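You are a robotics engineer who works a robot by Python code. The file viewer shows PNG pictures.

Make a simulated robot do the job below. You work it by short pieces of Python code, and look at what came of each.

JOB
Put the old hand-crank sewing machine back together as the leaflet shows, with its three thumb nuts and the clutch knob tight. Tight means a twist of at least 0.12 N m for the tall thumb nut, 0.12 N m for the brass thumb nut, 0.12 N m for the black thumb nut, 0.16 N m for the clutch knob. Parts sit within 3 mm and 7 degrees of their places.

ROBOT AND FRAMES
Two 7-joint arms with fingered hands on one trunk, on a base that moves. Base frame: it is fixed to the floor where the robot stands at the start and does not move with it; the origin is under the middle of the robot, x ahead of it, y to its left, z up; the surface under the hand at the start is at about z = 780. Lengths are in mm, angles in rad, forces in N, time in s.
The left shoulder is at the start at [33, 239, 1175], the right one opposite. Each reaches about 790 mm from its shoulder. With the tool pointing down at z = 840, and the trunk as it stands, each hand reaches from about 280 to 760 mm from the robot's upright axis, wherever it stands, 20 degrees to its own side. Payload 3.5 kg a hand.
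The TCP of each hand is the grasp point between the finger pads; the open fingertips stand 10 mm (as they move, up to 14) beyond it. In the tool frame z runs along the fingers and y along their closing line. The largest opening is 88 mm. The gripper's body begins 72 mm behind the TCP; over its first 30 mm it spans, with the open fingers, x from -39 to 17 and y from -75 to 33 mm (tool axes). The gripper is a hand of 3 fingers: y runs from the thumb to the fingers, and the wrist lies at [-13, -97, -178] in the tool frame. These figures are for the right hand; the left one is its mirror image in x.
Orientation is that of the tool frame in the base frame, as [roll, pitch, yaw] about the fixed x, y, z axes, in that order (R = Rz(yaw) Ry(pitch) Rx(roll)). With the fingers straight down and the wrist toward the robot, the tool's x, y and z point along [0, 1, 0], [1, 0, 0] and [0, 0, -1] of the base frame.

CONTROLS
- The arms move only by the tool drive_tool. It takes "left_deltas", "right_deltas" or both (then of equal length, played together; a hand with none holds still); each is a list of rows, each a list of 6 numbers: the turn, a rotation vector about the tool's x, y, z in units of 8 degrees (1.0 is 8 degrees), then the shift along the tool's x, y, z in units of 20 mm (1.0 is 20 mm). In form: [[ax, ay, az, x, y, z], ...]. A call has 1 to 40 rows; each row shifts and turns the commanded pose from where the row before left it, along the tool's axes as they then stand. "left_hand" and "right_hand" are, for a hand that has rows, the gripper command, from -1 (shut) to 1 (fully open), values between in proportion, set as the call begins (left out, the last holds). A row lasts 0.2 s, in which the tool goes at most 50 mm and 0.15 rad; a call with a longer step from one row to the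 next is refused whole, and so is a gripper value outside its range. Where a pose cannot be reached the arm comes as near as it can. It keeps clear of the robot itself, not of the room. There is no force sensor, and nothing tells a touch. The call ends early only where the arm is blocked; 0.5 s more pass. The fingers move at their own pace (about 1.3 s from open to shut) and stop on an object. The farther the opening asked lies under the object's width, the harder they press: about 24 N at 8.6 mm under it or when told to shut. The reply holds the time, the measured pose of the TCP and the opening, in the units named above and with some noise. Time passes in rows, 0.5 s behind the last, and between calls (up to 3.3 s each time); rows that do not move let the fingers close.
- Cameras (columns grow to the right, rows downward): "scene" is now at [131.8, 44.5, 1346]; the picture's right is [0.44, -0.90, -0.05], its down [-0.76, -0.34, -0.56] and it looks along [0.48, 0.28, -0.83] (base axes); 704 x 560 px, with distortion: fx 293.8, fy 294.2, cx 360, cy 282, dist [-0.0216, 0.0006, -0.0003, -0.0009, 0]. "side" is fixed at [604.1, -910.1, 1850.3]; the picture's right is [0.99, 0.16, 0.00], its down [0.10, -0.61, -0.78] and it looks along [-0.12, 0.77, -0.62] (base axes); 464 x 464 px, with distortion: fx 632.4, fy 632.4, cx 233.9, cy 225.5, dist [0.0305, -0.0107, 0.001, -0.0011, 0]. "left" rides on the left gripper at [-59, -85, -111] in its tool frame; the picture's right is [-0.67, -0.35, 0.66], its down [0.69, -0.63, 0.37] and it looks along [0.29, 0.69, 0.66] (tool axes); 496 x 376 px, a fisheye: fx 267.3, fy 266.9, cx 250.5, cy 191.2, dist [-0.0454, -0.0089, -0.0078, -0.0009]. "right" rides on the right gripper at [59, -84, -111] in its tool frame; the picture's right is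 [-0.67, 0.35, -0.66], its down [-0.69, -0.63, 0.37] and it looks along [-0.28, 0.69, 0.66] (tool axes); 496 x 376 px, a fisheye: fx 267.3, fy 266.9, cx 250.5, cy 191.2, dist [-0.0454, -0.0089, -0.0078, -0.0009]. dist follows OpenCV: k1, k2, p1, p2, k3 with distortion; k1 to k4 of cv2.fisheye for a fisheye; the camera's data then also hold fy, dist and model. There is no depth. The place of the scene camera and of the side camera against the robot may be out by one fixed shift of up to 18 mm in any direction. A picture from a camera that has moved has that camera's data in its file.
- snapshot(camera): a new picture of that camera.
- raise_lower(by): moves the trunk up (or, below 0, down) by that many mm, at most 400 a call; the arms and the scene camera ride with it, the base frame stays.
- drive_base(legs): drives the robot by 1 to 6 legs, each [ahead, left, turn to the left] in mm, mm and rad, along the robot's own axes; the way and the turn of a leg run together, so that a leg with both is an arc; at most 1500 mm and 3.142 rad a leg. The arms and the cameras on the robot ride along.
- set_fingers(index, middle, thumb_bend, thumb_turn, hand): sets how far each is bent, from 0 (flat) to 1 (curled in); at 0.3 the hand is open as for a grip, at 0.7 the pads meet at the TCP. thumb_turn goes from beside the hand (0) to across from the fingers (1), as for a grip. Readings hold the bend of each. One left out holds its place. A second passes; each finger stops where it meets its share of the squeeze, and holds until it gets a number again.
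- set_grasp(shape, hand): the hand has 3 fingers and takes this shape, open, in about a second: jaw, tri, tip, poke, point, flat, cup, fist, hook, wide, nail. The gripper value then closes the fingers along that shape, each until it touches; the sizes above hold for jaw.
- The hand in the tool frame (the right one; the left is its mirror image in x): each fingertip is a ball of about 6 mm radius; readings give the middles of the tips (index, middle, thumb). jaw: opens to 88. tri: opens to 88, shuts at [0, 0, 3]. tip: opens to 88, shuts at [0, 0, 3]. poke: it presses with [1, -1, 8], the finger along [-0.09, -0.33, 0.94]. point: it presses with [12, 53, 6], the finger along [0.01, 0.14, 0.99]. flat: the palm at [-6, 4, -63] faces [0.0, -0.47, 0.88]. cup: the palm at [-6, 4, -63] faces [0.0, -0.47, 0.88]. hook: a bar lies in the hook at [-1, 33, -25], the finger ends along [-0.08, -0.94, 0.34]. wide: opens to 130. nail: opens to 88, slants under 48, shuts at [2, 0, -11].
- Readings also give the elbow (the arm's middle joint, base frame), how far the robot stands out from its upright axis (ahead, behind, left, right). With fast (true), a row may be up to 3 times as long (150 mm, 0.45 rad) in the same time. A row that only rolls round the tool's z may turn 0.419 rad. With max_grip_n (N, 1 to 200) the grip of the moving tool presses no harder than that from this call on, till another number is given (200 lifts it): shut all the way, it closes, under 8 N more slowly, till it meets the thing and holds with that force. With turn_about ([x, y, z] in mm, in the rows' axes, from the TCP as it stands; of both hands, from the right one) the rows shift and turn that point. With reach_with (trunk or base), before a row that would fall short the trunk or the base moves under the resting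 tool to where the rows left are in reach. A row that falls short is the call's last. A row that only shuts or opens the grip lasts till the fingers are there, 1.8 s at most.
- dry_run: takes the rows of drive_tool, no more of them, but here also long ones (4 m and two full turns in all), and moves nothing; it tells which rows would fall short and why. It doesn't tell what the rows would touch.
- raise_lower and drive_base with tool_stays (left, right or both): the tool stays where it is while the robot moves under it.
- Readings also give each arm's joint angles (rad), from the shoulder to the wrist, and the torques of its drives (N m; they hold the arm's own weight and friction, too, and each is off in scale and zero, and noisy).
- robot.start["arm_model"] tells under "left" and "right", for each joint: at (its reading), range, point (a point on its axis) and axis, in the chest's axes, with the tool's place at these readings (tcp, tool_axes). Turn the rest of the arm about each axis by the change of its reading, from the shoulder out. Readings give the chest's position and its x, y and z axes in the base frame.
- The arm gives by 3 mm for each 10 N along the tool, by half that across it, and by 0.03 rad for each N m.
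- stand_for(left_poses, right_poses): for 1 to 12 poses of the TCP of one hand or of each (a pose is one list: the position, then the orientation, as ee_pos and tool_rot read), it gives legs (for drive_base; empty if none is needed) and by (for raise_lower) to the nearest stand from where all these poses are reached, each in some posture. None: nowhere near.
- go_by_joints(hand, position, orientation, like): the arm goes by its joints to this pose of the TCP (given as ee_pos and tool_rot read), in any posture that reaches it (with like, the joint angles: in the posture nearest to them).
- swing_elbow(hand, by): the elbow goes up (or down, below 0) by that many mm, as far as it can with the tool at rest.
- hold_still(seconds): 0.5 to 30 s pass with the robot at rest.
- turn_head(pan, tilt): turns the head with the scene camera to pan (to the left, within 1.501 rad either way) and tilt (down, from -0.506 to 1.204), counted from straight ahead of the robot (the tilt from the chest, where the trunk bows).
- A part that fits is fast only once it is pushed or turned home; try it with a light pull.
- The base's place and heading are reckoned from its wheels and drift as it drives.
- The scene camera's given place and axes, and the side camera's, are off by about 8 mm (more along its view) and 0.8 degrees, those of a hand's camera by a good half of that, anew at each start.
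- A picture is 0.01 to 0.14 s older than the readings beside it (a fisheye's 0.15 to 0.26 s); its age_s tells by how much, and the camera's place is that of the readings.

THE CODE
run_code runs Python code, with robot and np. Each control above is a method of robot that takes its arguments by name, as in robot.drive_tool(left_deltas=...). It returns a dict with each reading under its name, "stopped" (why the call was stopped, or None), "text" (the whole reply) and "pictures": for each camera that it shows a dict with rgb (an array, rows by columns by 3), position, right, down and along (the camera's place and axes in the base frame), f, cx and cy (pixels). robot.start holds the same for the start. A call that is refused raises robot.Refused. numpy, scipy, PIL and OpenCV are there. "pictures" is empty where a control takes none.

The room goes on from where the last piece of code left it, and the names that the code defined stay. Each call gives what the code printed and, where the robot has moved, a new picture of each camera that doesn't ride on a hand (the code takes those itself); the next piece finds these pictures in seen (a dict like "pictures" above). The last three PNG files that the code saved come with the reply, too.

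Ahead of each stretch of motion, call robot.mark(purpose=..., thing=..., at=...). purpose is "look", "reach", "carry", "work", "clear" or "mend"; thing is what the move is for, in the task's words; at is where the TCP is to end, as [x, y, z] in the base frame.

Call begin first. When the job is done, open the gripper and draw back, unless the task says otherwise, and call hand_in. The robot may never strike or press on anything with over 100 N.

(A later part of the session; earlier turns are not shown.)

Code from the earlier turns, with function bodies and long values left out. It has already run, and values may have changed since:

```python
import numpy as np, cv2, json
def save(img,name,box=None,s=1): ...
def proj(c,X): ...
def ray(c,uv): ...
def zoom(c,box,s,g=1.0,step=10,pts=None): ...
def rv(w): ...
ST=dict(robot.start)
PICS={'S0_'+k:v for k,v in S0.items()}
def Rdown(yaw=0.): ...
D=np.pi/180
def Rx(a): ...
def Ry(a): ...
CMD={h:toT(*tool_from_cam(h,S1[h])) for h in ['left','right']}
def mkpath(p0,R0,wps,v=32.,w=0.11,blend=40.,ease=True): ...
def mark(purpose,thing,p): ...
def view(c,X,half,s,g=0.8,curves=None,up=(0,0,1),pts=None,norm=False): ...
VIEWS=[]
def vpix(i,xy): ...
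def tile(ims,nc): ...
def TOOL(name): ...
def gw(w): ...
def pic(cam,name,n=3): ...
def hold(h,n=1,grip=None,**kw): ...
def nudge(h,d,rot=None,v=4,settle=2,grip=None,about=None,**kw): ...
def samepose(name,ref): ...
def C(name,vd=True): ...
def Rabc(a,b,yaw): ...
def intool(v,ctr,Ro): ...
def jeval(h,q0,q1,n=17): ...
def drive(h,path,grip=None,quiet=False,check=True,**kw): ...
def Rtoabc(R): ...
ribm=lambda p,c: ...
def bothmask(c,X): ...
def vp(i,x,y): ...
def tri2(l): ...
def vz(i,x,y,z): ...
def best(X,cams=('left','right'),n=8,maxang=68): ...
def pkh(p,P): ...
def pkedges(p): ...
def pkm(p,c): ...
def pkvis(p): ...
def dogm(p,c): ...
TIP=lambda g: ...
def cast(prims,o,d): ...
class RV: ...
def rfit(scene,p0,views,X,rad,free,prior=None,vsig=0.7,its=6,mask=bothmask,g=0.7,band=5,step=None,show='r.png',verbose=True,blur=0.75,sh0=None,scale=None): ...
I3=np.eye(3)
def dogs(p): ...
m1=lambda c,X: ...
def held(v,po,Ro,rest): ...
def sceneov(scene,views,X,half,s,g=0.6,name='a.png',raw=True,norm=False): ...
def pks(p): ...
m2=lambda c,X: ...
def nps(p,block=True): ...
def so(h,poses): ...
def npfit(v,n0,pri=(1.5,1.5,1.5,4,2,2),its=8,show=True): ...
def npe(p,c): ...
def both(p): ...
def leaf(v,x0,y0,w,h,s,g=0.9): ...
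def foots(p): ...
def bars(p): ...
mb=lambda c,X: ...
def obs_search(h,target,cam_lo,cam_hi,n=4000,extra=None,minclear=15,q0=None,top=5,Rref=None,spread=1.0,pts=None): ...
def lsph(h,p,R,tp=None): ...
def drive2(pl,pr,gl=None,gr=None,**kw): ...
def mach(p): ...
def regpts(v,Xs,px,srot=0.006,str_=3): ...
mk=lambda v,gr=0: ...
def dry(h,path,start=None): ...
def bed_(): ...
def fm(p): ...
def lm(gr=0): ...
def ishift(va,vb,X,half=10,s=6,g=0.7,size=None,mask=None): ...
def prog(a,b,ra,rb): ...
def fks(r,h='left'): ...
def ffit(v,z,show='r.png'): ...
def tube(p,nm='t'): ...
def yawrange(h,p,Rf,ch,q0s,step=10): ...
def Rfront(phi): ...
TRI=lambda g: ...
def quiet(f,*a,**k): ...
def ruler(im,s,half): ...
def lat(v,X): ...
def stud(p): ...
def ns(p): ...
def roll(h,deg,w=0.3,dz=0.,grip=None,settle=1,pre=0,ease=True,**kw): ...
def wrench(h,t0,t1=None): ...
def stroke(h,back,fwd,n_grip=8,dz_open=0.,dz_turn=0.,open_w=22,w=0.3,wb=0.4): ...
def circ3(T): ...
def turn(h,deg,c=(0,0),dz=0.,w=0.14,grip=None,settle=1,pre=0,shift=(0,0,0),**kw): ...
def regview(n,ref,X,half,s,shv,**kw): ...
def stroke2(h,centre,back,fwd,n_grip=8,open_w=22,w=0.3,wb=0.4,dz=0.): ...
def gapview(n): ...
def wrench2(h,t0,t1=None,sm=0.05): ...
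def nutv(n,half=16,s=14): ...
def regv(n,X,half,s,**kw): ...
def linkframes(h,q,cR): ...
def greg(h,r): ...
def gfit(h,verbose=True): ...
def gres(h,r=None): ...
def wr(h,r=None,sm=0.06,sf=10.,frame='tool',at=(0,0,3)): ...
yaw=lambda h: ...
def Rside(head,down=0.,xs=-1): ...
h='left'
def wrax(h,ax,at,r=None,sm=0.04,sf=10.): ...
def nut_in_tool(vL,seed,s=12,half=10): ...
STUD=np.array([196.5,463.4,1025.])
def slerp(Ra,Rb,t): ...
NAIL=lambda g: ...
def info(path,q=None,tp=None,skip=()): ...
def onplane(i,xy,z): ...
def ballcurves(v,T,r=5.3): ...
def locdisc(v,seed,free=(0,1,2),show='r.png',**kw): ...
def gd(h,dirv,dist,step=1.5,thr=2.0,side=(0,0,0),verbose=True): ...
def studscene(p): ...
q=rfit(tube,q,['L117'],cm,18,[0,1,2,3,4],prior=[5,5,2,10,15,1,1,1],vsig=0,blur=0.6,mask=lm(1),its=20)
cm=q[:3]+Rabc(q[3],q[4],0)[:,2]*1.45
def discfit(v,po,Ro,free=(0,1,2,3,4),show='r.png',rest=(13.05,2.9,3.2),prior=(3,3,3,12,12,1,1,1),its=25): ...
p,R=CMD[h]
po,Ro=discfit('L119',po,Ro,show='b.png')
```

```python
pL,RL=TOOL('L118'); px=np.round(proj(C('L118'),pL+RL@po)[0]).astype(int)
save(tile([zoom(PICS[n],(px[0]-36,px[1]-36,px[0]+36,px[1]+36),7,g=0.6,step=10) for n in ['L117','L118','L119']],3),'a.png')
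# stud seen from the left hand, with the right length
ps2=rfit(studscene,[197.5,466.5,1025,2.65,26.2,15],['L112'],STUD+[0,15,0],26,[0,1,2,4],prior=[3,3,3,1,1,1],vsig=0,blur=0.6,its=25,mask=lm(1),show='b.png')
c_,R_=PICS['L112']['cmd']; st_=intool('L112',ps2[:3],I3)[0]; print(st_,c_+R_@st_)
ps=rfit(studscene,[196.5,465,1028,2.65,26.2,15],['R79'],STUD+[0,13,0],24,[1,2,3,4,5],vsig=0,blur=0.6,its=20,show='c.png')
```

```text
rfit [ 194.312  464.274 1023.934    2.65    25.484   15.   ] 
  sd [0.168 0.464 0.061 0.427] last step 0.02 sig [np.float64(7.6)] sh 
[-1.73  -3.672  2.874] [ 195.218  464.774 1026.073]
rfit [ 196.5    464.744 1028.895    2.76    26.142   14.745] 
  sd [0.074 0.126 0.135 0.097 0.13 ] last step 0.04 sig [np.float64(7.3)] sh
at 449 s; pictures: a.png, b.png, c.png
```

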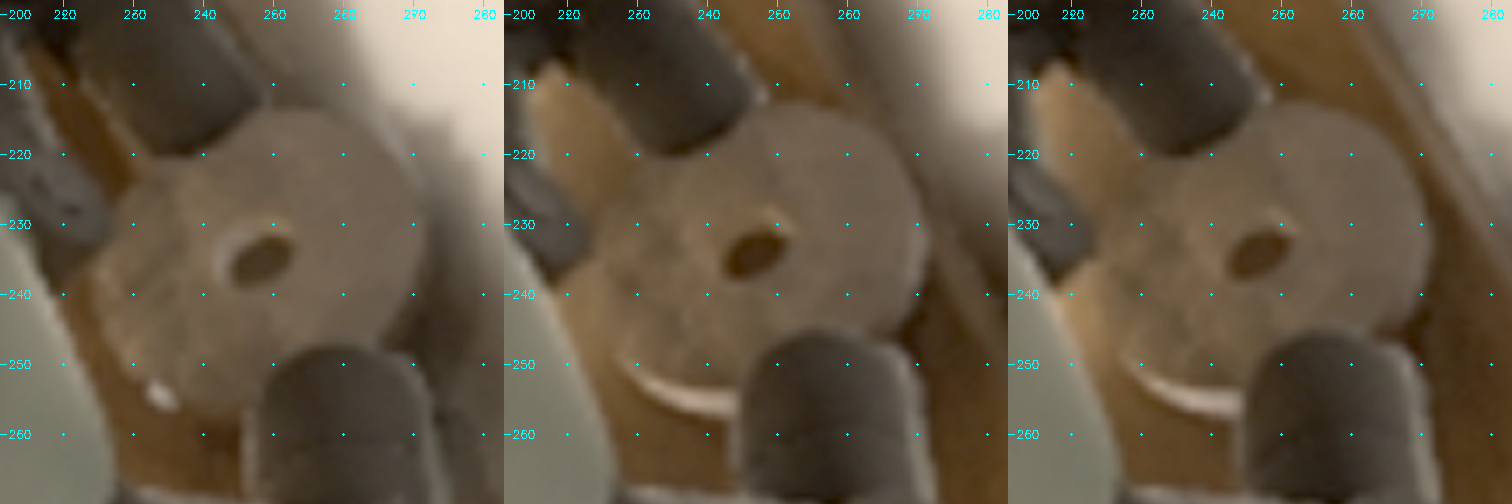

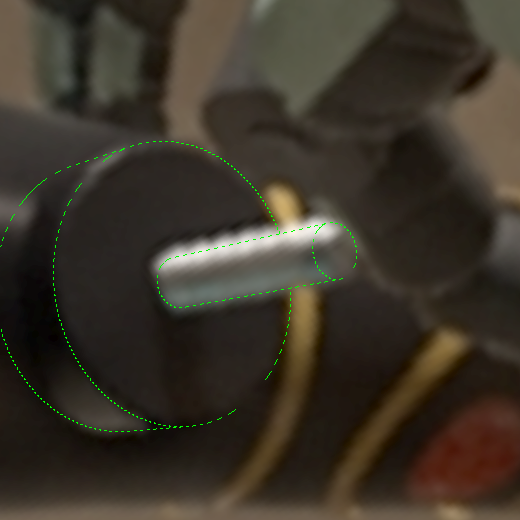

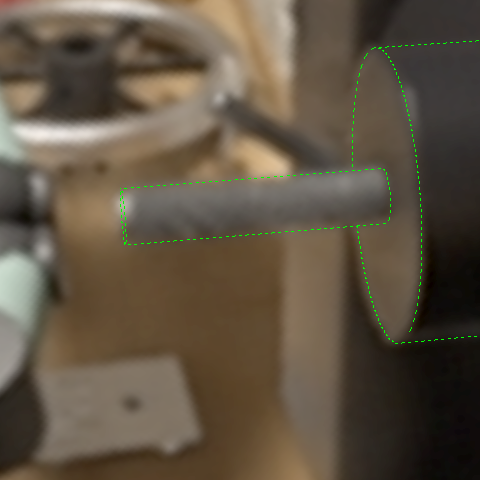

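```python
def align(a,b):
    a=np.array(a,float)/np.linalg.norm(a); b=np.array(b,float); n=np.cross(a,b); s=np.linalg.norm(n)
    return I3 if s<1e-9 else rv(n/s*np.arctan2(s,a@b))
SC=np.array([196.0,465.5,1026.3])
a=np.array([0.415,-0.04,0.909]); Rp=Rfront(110)@align(a,[0,0,1]); Pt=SC+[0,-7.5,0]-Rp@np.array([-1.8,-2.0,-10.8])
p0,R0=CMD[h]
pc=mkpath(p0,R0,[(p0+[0,-25,50],slerp(R0,Rp,0.08)),(np.array([45,440,955.]),slerp(R0,Rp,0.5)),(Pt+[-30,-16,-6],slerp(R0,Rp,0.93)),(Pt,Rp,14)],v=28,w=0.1)
info(pc,tp=NAIL(35)); tx=dry(h,pc); print(tx)
assert tx=='every row is in reach'
mark('carry','tension disc',Pt)
drive(h,pc+[pc[-1]]); print(ST['left_fingertips'])
pic('left','L120'); pic('right','R82'); samepose('R82','R52')
save(tile([ruler(view(n,STUD,32,10,norm=99.5),10,32) for n in ['R82','L120']],2),'a.png')
```

```text
25 ok True [ 1.67  0.47 -1.46  2.07  0.9  -1.52  0.45] mg 0.17 (row 12, q4) min|q6| 1.50 elb [-144.  390. 1192.]
clear: [('tenstud', (7.3, 'index', 22)), ('tray', (18.0, 'thumb', 0)), ('guide', (18.4, 'thumb', 24)), ('table', (23.0, 'thumb', 0))] | IK fail [] q end [ 1.669  0.468 -1.465  2.065  0.898 -1.515  0.452] mg 0.17
every row is in reach
left t 455.2 pos [ 196.362  468.07  1021.4  ] err [-0.97  -0.413 -1.407] rot err deg [ 0.004 -0.118 -0.213] w 18.7 q [1.663, 0.466, -1.463, 2.073, 0.897, -1.524, 0.454] elb [-146.  388. 1193.] chest z 1174.1
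[[-2.3, 13.6, -10.2], [7.8, -2.4, -44.9], [-3.2, -18.4, -11.3]]
at 455 s; pictures: scene, side, a.png
```

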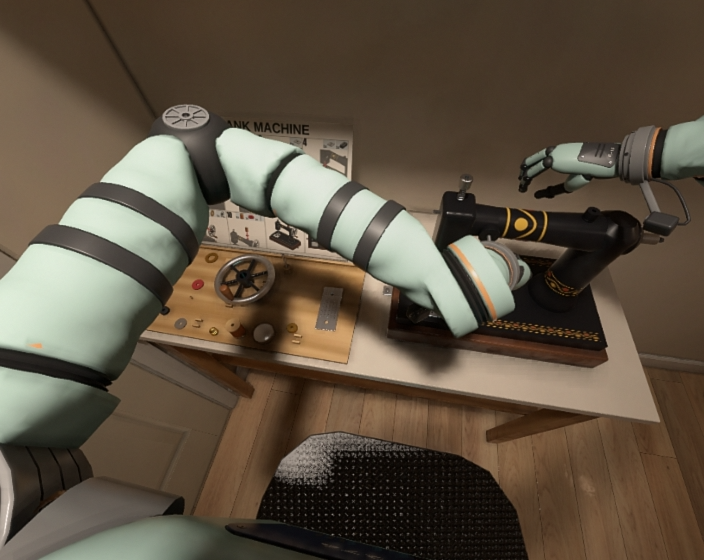

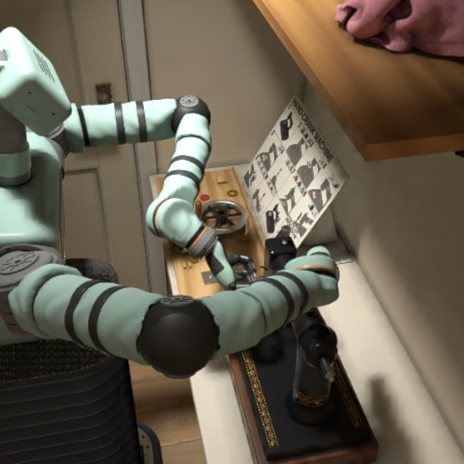

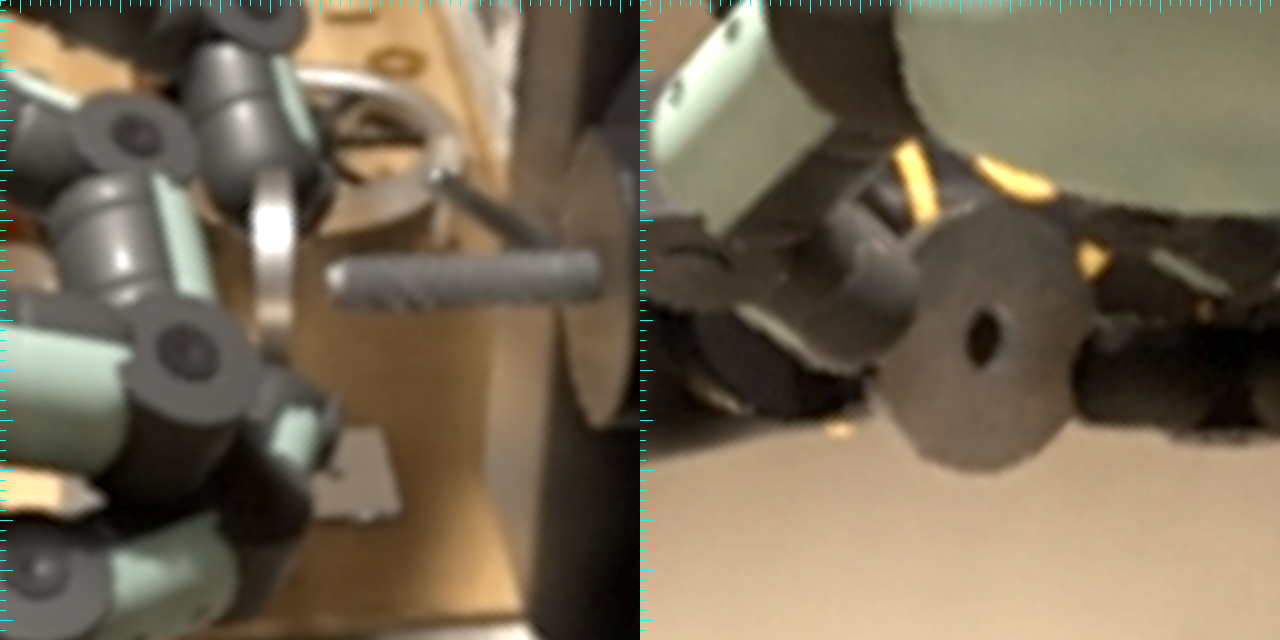

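```python
save(tile([view(n,[180,490,1020],70,5,g=0.5,norm=99.5) for n in ['L112','L120']],2),'a.png')
save(tile([zoom(PICS[n],(0,0,496,376),1.9,step=0,g=0.6) for n in ['L112','L120']],2),'b.png')
print(C('L112')['position'],C('L120')['position'])
```

```text
[ 98.319 349.755 999.269] [ 108.199  345.935 1044.962]
at 455 s; pictures: a.png, b.png
```

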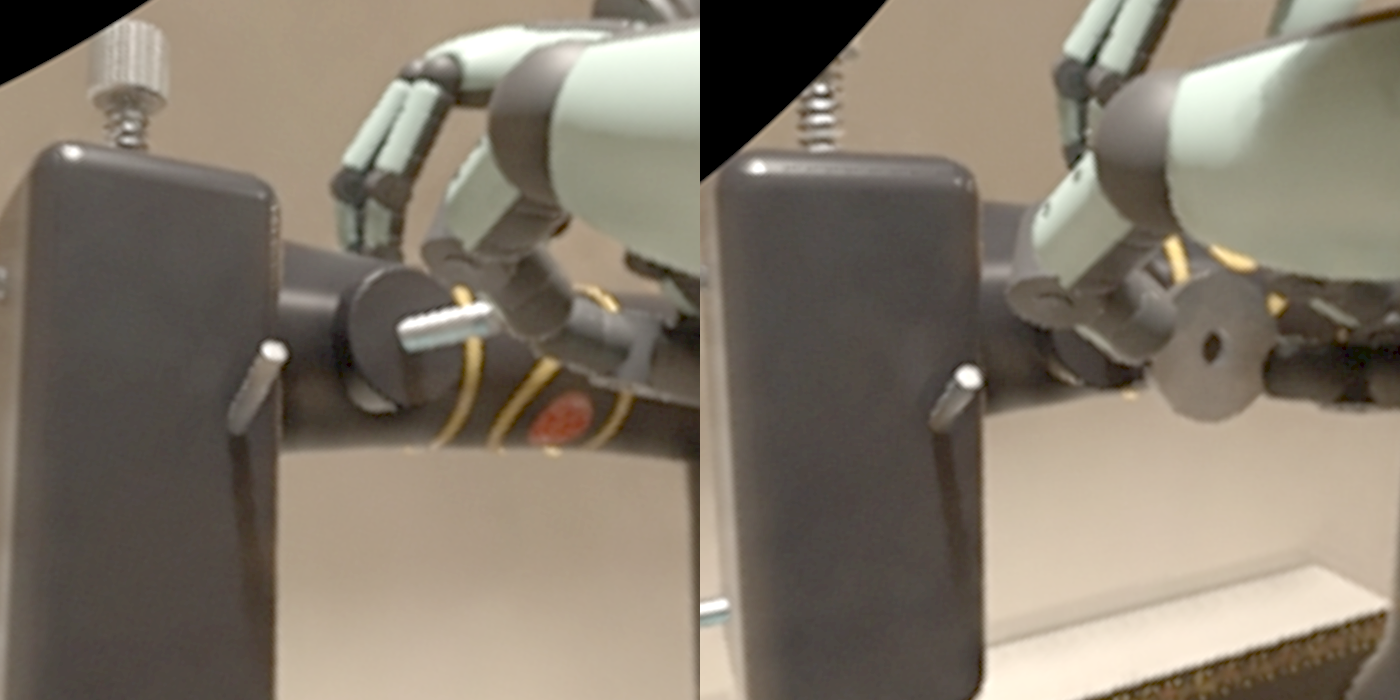

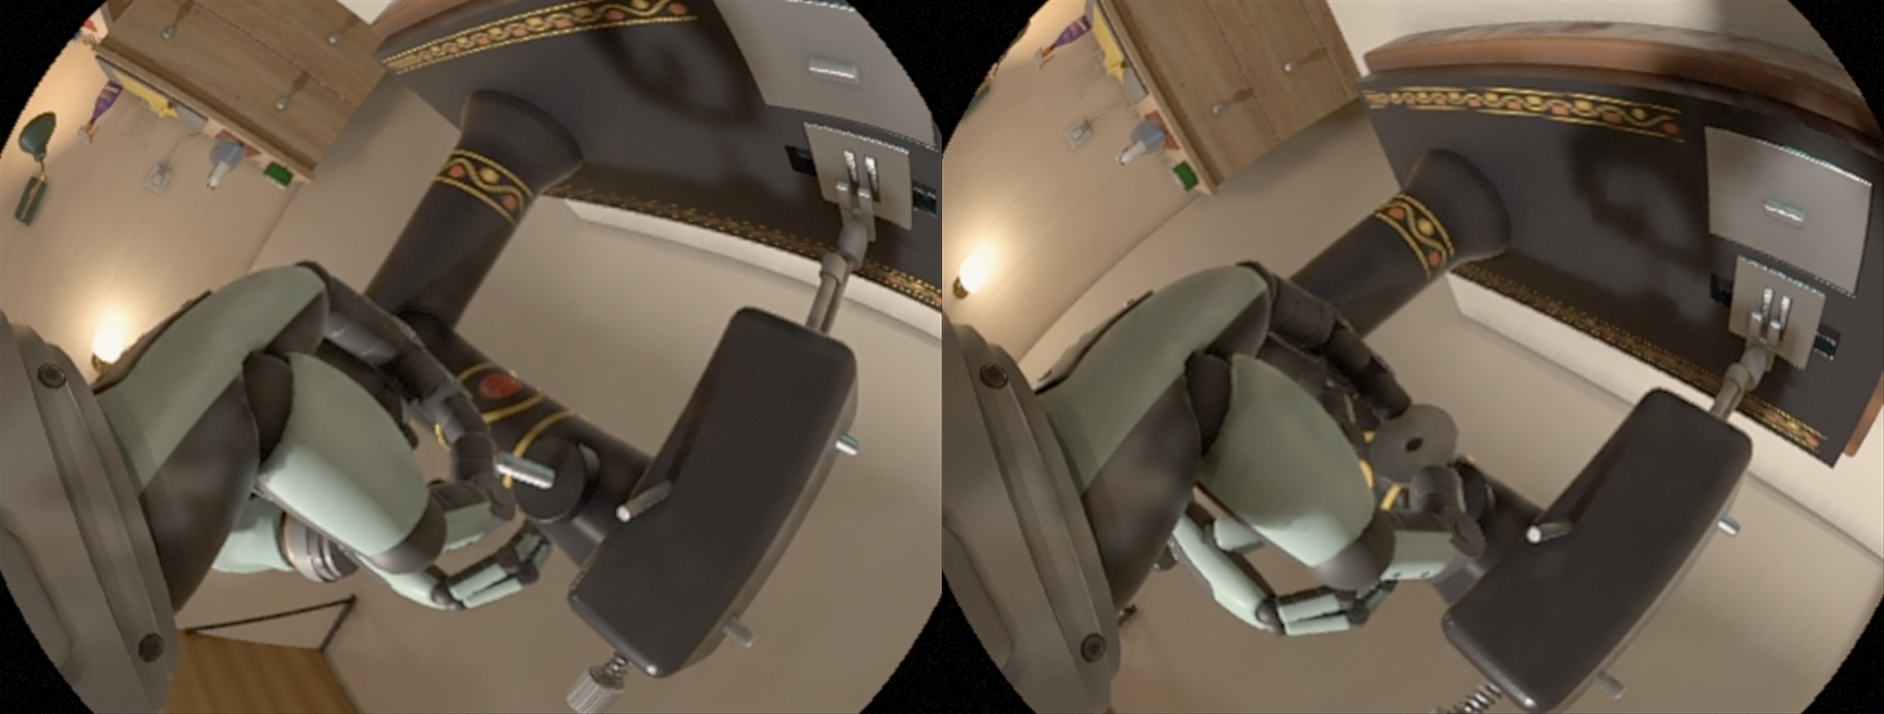

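```python
def spot(v,X,half=4.5,s=12,sign=1,pct=80,it=3):
    X=np.array(X,float)
    for k in range(it):
        im=view(v,X,half,s,g=1.0).astype(float).mean(2)*sign; c,o,ex,ey,_=VIEWS[-1]; VIEWS.pop()
        t=(np.percentile(im,99.5)+np.percentile(im,40))/2; w=np.clip(im-t,0,None); y,x=np.mgrid[:im.shape[0],:im.shape[1]]
        X=o+ex*(w*x).sum()/w.sum()/s+ey*(w*y).sum()/w.sum()/s
    return proj(c,X)[0]
def onax(c,px,ax,val):
    d=ray(c,px)[0]; return c['position']+d*(val-c['position'][ax])/d[ax]
G0=np.array([158.5,477.5,1018.])
view('L112',[180,490,1020],70,5); g1=onax(C('L112'),vpix(len(VIEWS)-1,(274,352)),1,478); g1px=spot('L112',g1,3.2)
view('L120',[180,490,1020],70,5); g2=onax(C('L120'),vpix(len(VIEWS)-1,(968-700,378)),1,478); g2px=spot('L120',g2,3.2)
print(onax(C('L112'),g1px,1,478),onax(C('L120'),g2px,1,478))
ims=[view('R79',[160,480,1021],12,20,norm=99.5),view('R77',[160,480,1021],12,20,norm=99.5),view('L112',g1,12,20,pts=[onax(C('L112'),g1px,1,478)]),view('L120',g2,12,20,pts=[onax(C('L120'),g2px,1,478)]),view('L112',ps2[:3]+[0,3,0],12,20,g=0.6),view('L120',[196,458,1025],12,20,g=0.6,norm=99)]
i0=len(VIEWS)-6
save(tile([ruler(i,20,12) for i in ims],3),'a.png')
```

```text
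[ 157.361  478.    1017.036] [ 157.894  478.    1018.432]
at 455 s; pictures: a.png
```

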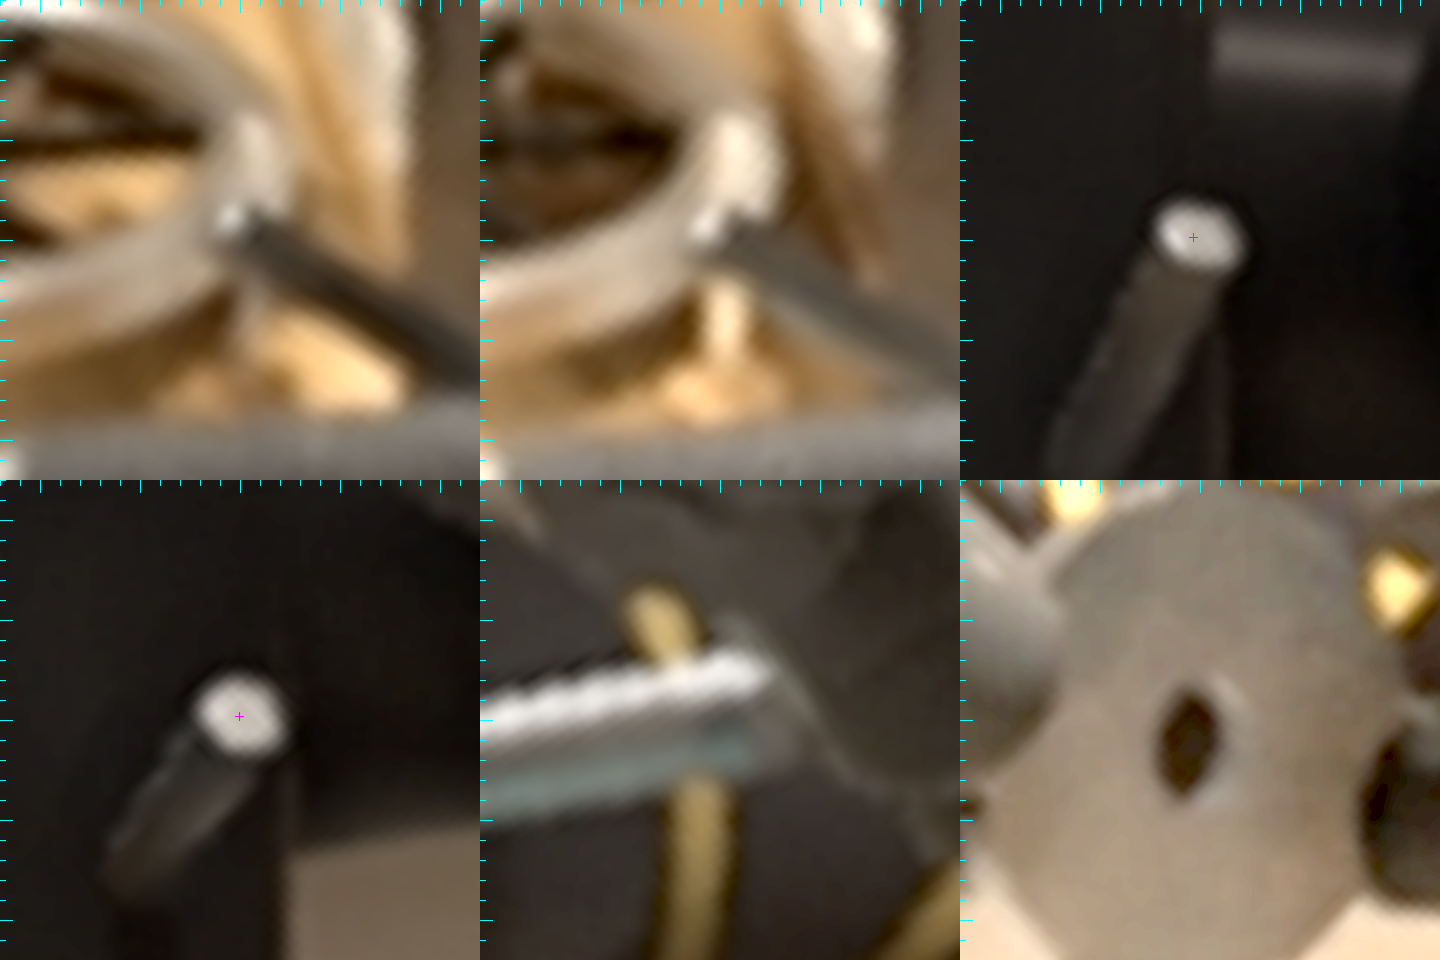

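```python
GR=onax(C('R79'),vpix(i0,(229,222)),0,158.5); print('guide R',GR)
GL=onax(C('L112'),g1px,1,GR[1]); SL=onax(C('L112'),vpix(i0+4,(277,232)),1,464.74); SB=onax(C('L112'),proj(C('L112'),np.array([194.312,489.75,1023.934]))[0],1,490.9)
print('guide L',GL,'stud tip',SL,'base',SB)
SG=np.array([(SL[0]+SB[0])/2,464.74,(SL[2]+SB[2])/2])-GL; print('stud tip - guide tip',SG)
def discR(p):
    return studscene([196.5,p[5],p[6],2.76,26.14,14.75])+[('c',np.array(p[:3]),Rx(-90*D)@Rx(p[3]*D)@Ry(p[4]*D),(13.05,1.45,3.2),'d')]
pr_=rfit(discR,[196.5,458.8,1027.5,0,0,464.74,1028.9],['R82'],STUD+[0,5,3],24,[1,2,3,4,5,6],prior=[3,3,3,8,8,2,2],vsig=0,blur=0.6,its=15,mask=lm(1))
def dleft(v,vdisc,seed):
    gp=spot(v,onax(C(v),proj(C(v),GL)[0],1,GR[1]),3.4,it=4); G=onax(C(v),gp,1,GR[1]); hp=spot(v,seed,3.2,sign=-1); Hh=onax(C(v),hp,1,vdisc); return Hh,Hh-(G+SG)
print(dleft('L120',pr_[1]-(pr_[5]-464.74),onax(C('L120'),vpix(i0+5,(228,264)),1,458.5)))
```

```text
guide R [ 158.5    479.657 1021.279]
guide L [ 158.124  479.657 1017.266] stud tip [ 194.603  464.74  1024.046] base [ 195.101  490.9   1024.137]
stud tip - guide tip [ 36.728 -14.917   6.825]
rfit [ 196.5    458.736 1028.848   -0.422    0.817  464.491 1028.821] 
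  sd [0.061 0.458 0.31  0.312 0.107 0.175] last step 0.35 sig [np.float64(10.8)] sh 
(array([ 195.998,  458.986, 1023.791]), array([ 0.749, -5.754, -1.133]))
at 455 s; pictures: r.png
```

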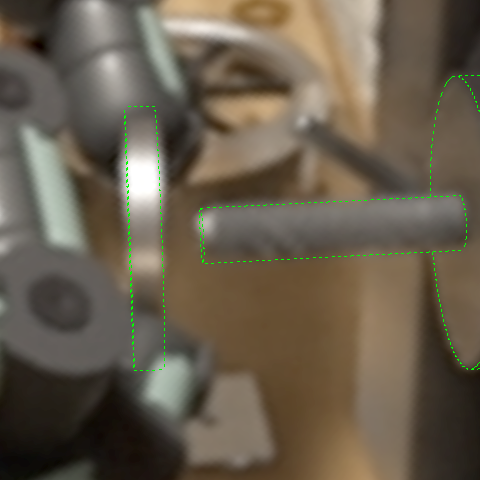

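```python
nudge(h,[-0.35,2.2,0.7],settle=1,quiet=True)
def measdisc(nl,nr,vseed,show='r.png'):
    global pr_
    pic('left',nl); pic('right',nr); samepose(nr,'R52')
    pr_=quiet(rfit,discR,[196.5,vseed,pr_[2],pr_[3],pr_[4],pr_[5],pr_[6]],[nr],STUD+[0,5,3],24,[1,2,3,4,5,6],prior=[3,3,3,8,8,2,2],vsig=0,blur=0.6,its=15,mask=lm(1),show=show)
    pt_,Rt_=TOOL(nl); Hh,off=dleft(nl,pr_[1]-(pr_[5]-464.74),pt_+Rt_@HSEED)
    print('right: dv %.2f dperp %.2f tilt'%(pr_[1]-pr_[5],(pr_[2]-pr_[6])*0.86),pr_[3:5].round(1),'| left off',off.round(2),'perp %.2f'%(-0.52*off[0]+0.86*off[2]),'in tool',(Rt_.T@(Hh-pt_)).round(1),'F',wr(h,frame='table',sm=.03)[0]); return off
HSEED=intool('L120',[195.998,458.986,1023.791],I3)[0]; print(HSEED)
measdisc('L121','R83',461)
save(tile([ruler(view(n,STUD,24,12,norm=99.5),12,24) for n in ['R83','L121']],2),'a.png')
```

```text
[-1.474 -0.845 -8.682]
right: dv -4.06 dperp 2.24 tilt [-0.1  0.3] | left off [-0.41 -4.06  0.13] perp 0.33 in tool [ -2.3  -2.2 -10.8] F [-0.2 -0.2 -0.2]
at 456 s; pictures: scene, side, r.png, a.png
```

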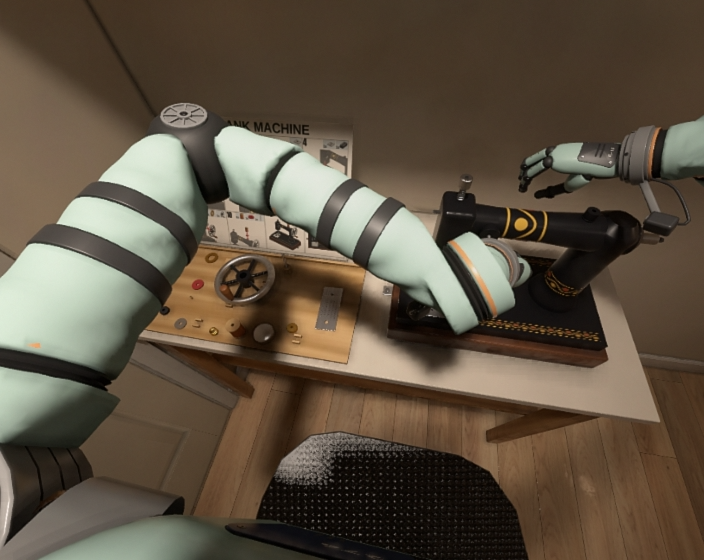

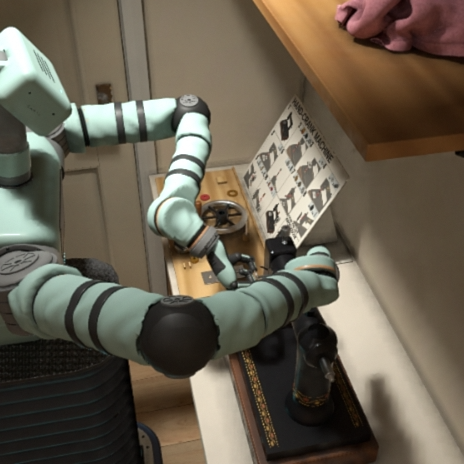

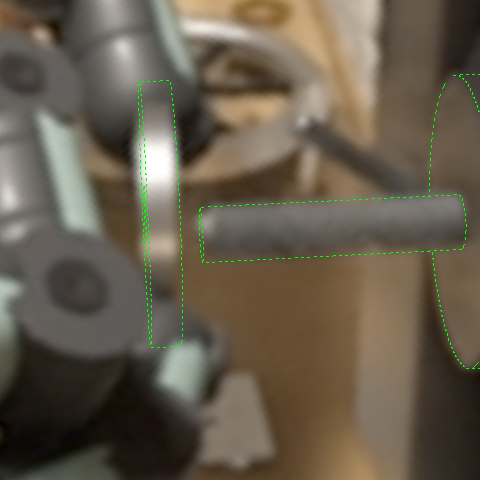

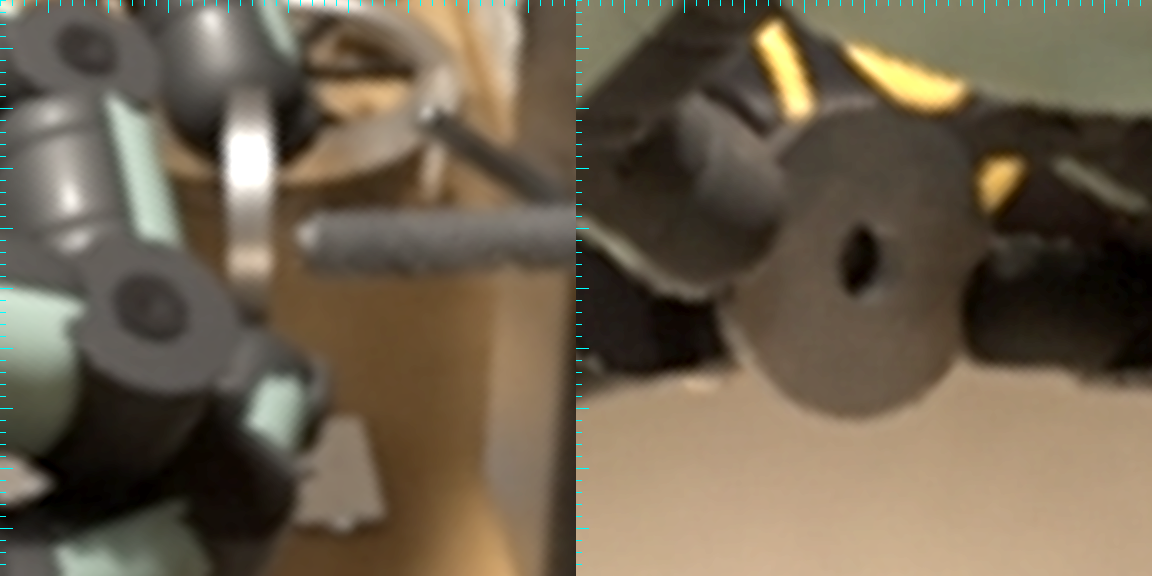

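```python
mark('work','tension disc',CMD[h][0]+[0,22,0])
gd(h,[0,1,0],5.4,1.8,thr=1.8,side=(0.15,0,0))
pic('left','L122'); pic('right','R84'); samepose('R84','R52')
save(tile([ruler(view(n,STUD,24,12,norm=99.5),12,24) for n in ['R84','L122']],2),'a.png')
```

```text
s 1.8 cmd [ 197.1  472.5 1023.5] err [-2.2 -0.7 -0.8] F [ 1.1  1.3 -1.4] [-2.3, 13.6, -10.2] [-2.0, -18.1, -10.8]
  s 3.6 cmd [ 197.1  474.3 1023.5] err [-1.9 -2.2 -0.7] F [ 0.1 -0.9 -0.8] [-2.3, 13.6, -10.2] [-2.0, -18.1, -10.8]
  s 5.4 cmd [ 197.1  476.1 1023.5] err [-0.7 -2.6 -1.7] F [ 0.3 -1.2 -1.3] [-1.6, 14.4, -10.7] [-2.0, -18.1, -10.8]
at 457 s; pictures: scene, side, a.png
```

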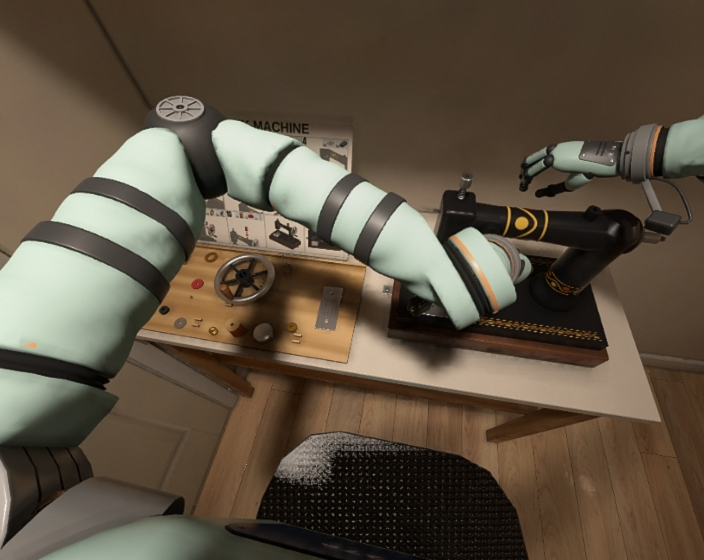

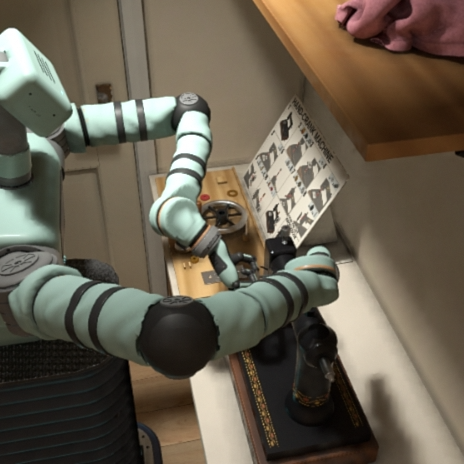

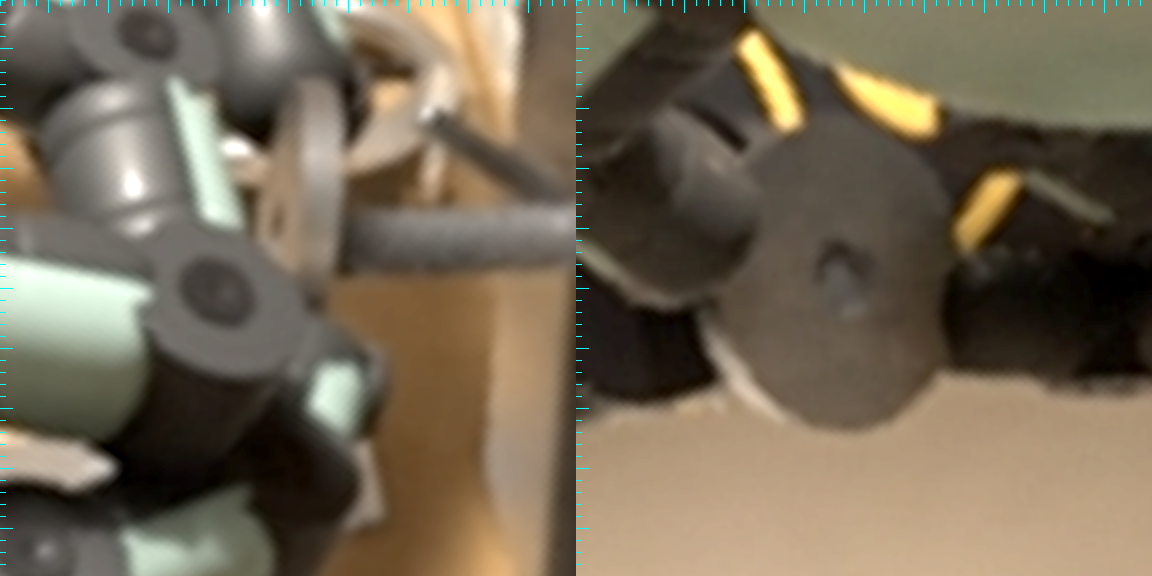

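```python
gd(h,[0,1,0],3.6,1.8,thr=2.5,side=(-0.15,0,-0.5))
pic('left','L123'); pic('right','R85'); samepose('R85','R52')
save(tile([ruler(view(n,STUD,24,12,norm=99.5),12,24) for n in ['R85','L123']],2),'a.png')
```

```text
s 1.8 cmd [ 197.   477.9 1023. ] err [-0.8 -0.   1. ] F [ 0.9 -1.1 -1.3] [-1.6, 14.4, -10.7] [-2.0, -18.1, -10.8]
  s 3.6 cmd [ 197.   479.7 1023. ] err [-0.7  1.3 -0. ] F [ 0.5 -0.8 -1.2] [-1.6, 14.4, -10.7] [-2.0, -18.1, -10.8]
at 458 s; pictures: scene, side, a.png
```

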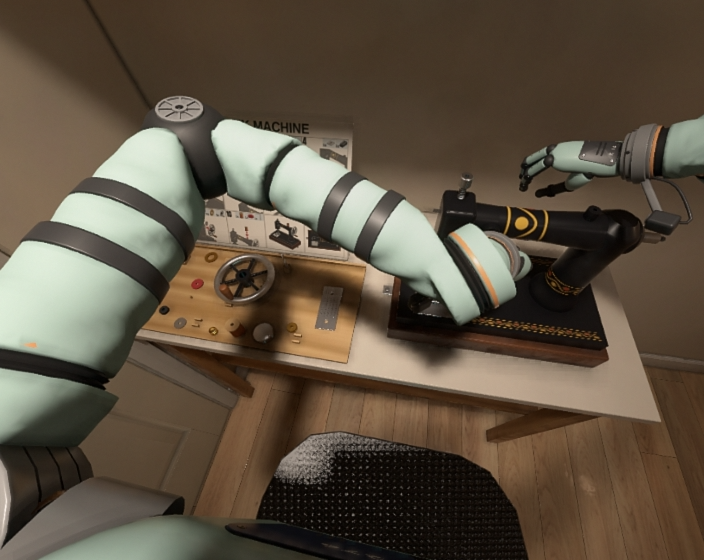

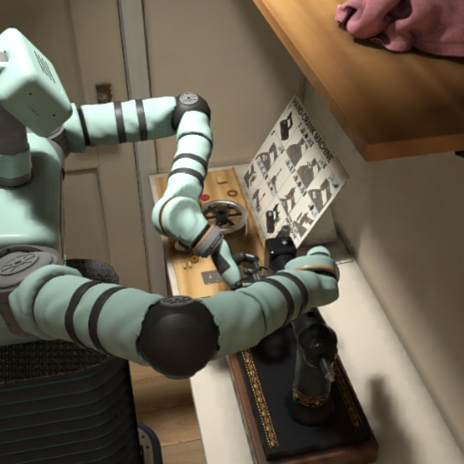

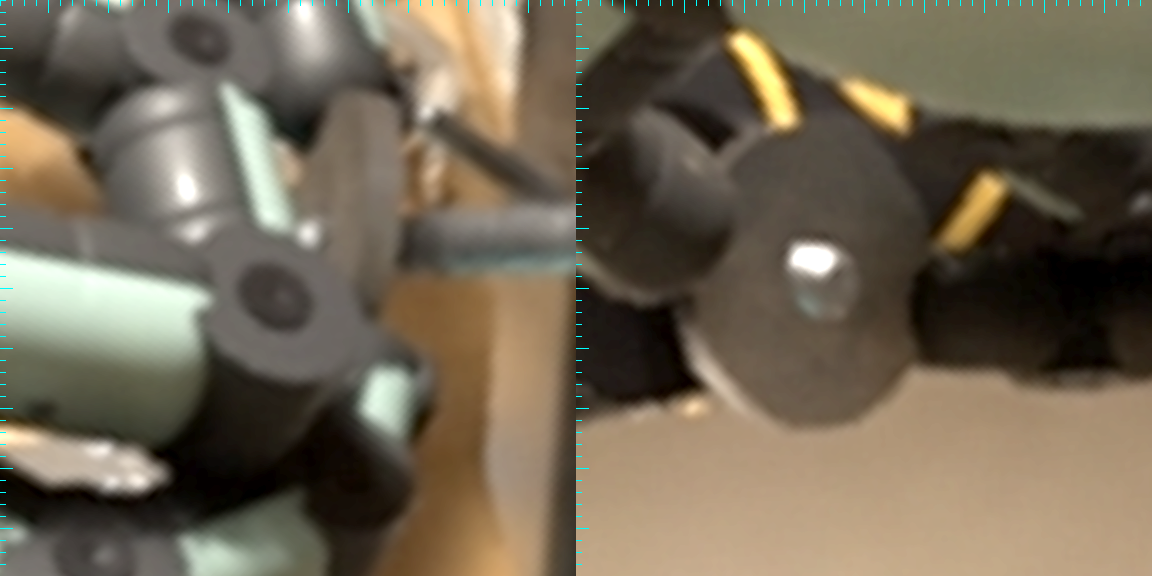

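```python
gd(h,[0,1,0],12,4,thr=2.8,side=(-0.1,0,-0.5))
pic('left','L124'); pic('right','R86'); samepose('R86','R52')
save(tile([ruler(view(n,STUD+[0,12,0],24,12,norm=99.5),12,24) for n in ['R86','L124']],2),'a.png')
```

```text
s 4.0 cmd [ 196.9  483.7 1022.5] err [-1.1 -0.2 -0.1] F [ 1.2 -0.9  0.2] [-1.6, 14.4, -10.7] [-2.0, -18.1, -10.8]
  s 8.0 cmd [ 196.9  487.7 1022.5] err [-1.4 -2.6  0.3] F [ 1.4 -1.  -0.6] [-1.7, 14.6, -9.6] [-2.0, -18.1, -10.8]
  s 12.0 cmd [ 196.9  491.7 1022.5] err [-1.  -2.6 -1.1] F [ 0.5 -0.1 -0. ] [-2.5, 15.1, -9.2] [-0.6, -16.8, -11.5]
at 460 s; pictures: scene, side, a.png
```

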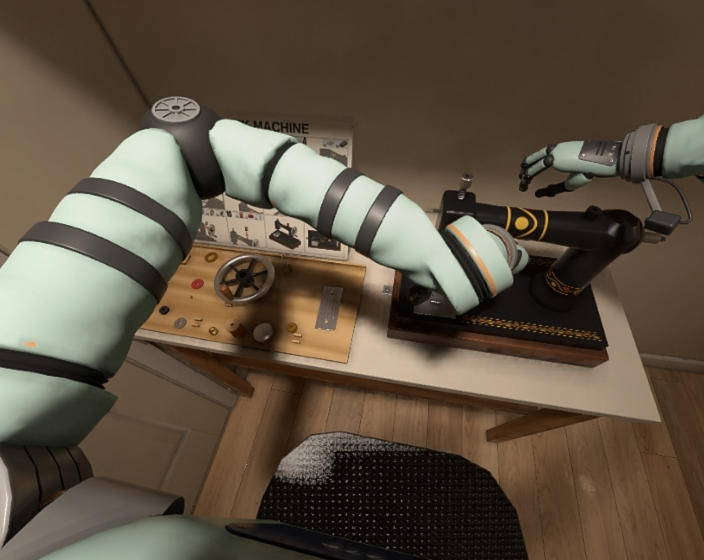

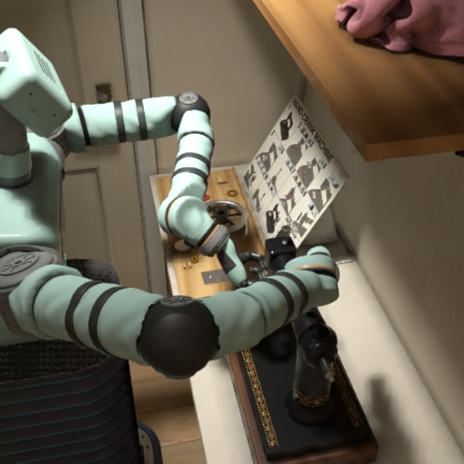

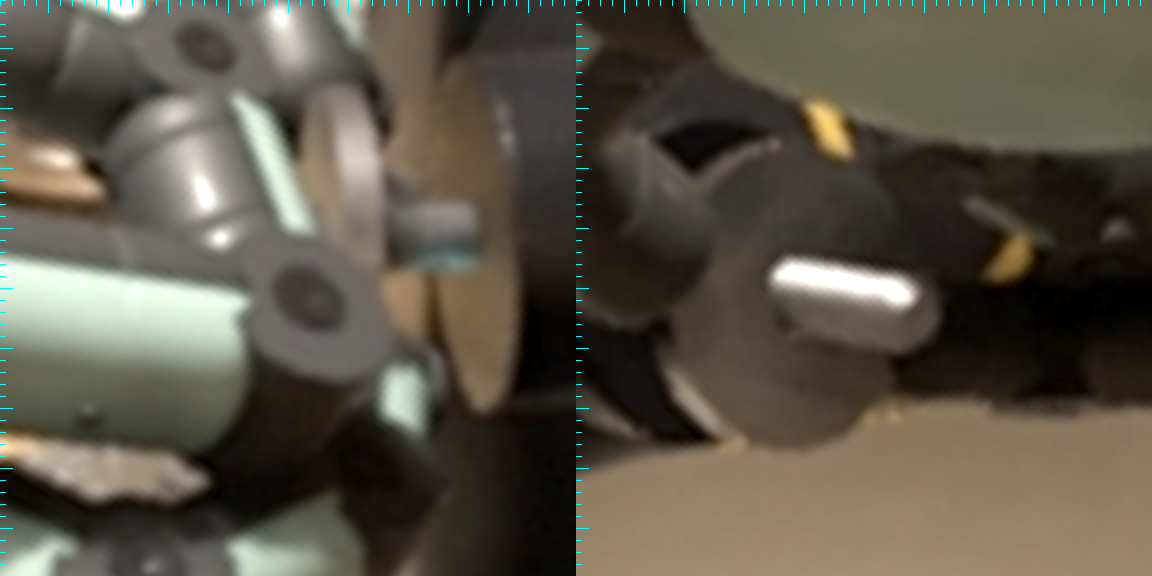

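```python
D2=np.array([-386.1,356.1,789.]); p0,R0=CMD[h]
for yw in (10,25,40):
    Rg=Rdown(yw*D)
    pa=mkpath(p0,R0,[(p0+[0,-32,2],R0,14),(np.array([20,440,990.]),slerp(R0,Rg,0.45)),(np.array([-300,400,910.]),slerp(R0,Rg,0.95)),(D2+[0,0,45],Rg),(D2+[0,0,8],Rg,18)],v=42,w=0.13)
    q=info(pa,tp=NAIL(50)); print(dry(h,pa))
    RF=Rfront(110)
    pc=mkpath(D2+[0,0,15],Rg,[(D2+[25,15,95],Rg),(np.array([-130,440,960.]),slerp(Rg,RF,0.3)),(SC+[-45,-22,-8],slerp(Rg,RF,0.9)),(SC+[0,-3,0],RF,14)],v=34,w=0.1); info(pc,q,tp=NAIL(35))
save(tile([view(n,[-390,362,792],60,6,norm=99.5) for n in ['L79','L22']],2),'a.png')
```

```text
26 ok False [ 0.33 -0.07  1.17  2.01  0.94 -1.98 -0.2 ] mg 0.03 (row 11, q4) min|q6| 1.43 elb [-137.  145.  876.]
clear: [('tenboss', (8.6, 'thumb', 0)), ('head', (8.8, 'thumb', 0)), ('tenstud', (10.7, 'middle', 0)), ('guide', (11.0, 'thumb', 0))] | IK fail [12, 13, 14, 15, 16] q end [ 0.335 -0.074  1.167  2.011  0.94  -1.981 -0.201] mg 0.03
left hand would fall short: row 14, 15, 16, 17 (row 14: the arm would meet the robot's body; short by 30.0 mm and 0.087 rad; another posture of the arm reaches the last pose; with reach_with the robot looks for a place from which the rows are in reach)
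30 ok False [ 0.47 -0.04 -0.82  2.12  0.07 -1.29 -1.07] mg 0.03 (row 7, q4) min|q6| 1.29 elb [-93. 186. 892.]
clear: [('tenstud', (10.8, 'index', 27)), ('guide', (22.8, 'thumb', 29)), ('tray', (29.0, 'index', 0)), ('tenboss', (32.0, 'index', 29))] | IK fail [7, 8, 9, 10, 11, 12, 13, 14] q end [ 0.467 -0.044 -0.816  2.115  0.068 -1.286 -1.067] mg 0.03
27 ok False [ 0.03  0.07  0.78  2.06  0.81 -1.71  0.27] mg 0.03 (row 12, q4) min|q6| 1.43 elb [-180.   62.  870.]
clear: [('tenboss', (8.7, 'thumb', 0)), ('head', (8.9, 'thumb', 0)), ('tenstud', (10.7, 'middle', 0)), ('guide', (11.0, 'thumb', 0))] | IK fail [13, 14, 15, 16, 17] q end [ 0.033  0.069  0.78   2.059  0.807 -1.705  0.274] mg 0.03
left hand would fall short: row 14, 15, 16, 17 (row 14: joint 4 at its end (1 is at the shoulder); short by 7.0 mm and 0.035 rad; another posture of the arm reaches the last pose; with reach_with the robot looks for a place from which the rows are in reach)
32 ok False [ 0.58  0.06 -0.88  2.12  0.09 -1.34 -0.88] mg 0.03 (row 7, q4) min|q6| 1.34 elb [-116.  219.  905.]
clear: [('tenstud', (10.6, 'index', 29)), ('guide', (22.8, 'thumb', 31)), ('tray', (28.7, 'index', 0)), ('tenboss', (32.0, 'index', 31))] | IK fail [7, 8, 9, 10, 11, 12] q end [ 0.577  0.055 -0.879  2.121  0.089 -1.342 -0.88 ] mg 0.03
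29 ok False [ 0.25 -0.16  0.98  2.1   0.48 -1.69  0.25] mg 0.03 (row 14, q4) min|q6| 1.43 elb [-112.  123.  872.]
clear: [('tenboss', (8.6, 'thumb', 0)), ('head', (8.8, 'thumb', 0)), ('tenstud', (10.1, 'index', 4)), ('guide', (11.0, 'thumb', 0))] | IK fail [15, 16, 17, 18, 19] q end [ 0.251 -0.157  0.979  2.1    0.482 -1.694  0.246] mg 0.03
left hand would fall short: row 17, 18, 19, 20 (row 17: the arm would meet the robot's body; short by 5.0 mm and 0.017 rad; another posture of the arm reaches the last pose; with reach_with the robot looks for a place from which the rows are in reach)
34 ok False [ 0.97  0.32 -1.15  2.14  0.2  -1.51 -0.3 ] mg 0.03 (row 7, q4) min|q6| 1.51 elb [-163.  317.  986.]
clear: [('tenstud', (10.4, 'index', 31)), ('guide', (22.8, 'thumb', 33)), ('tray', (28.6, 'index', 0)), ('tenboss', (32.0, 'index', 33))] | IK fail [8, 9] q end [ 0.965  0.315 -1.145  2.135  0.2   -1.514 -0.295] mg 0.03
at 460 s; pictures: scene, side, a.png
```

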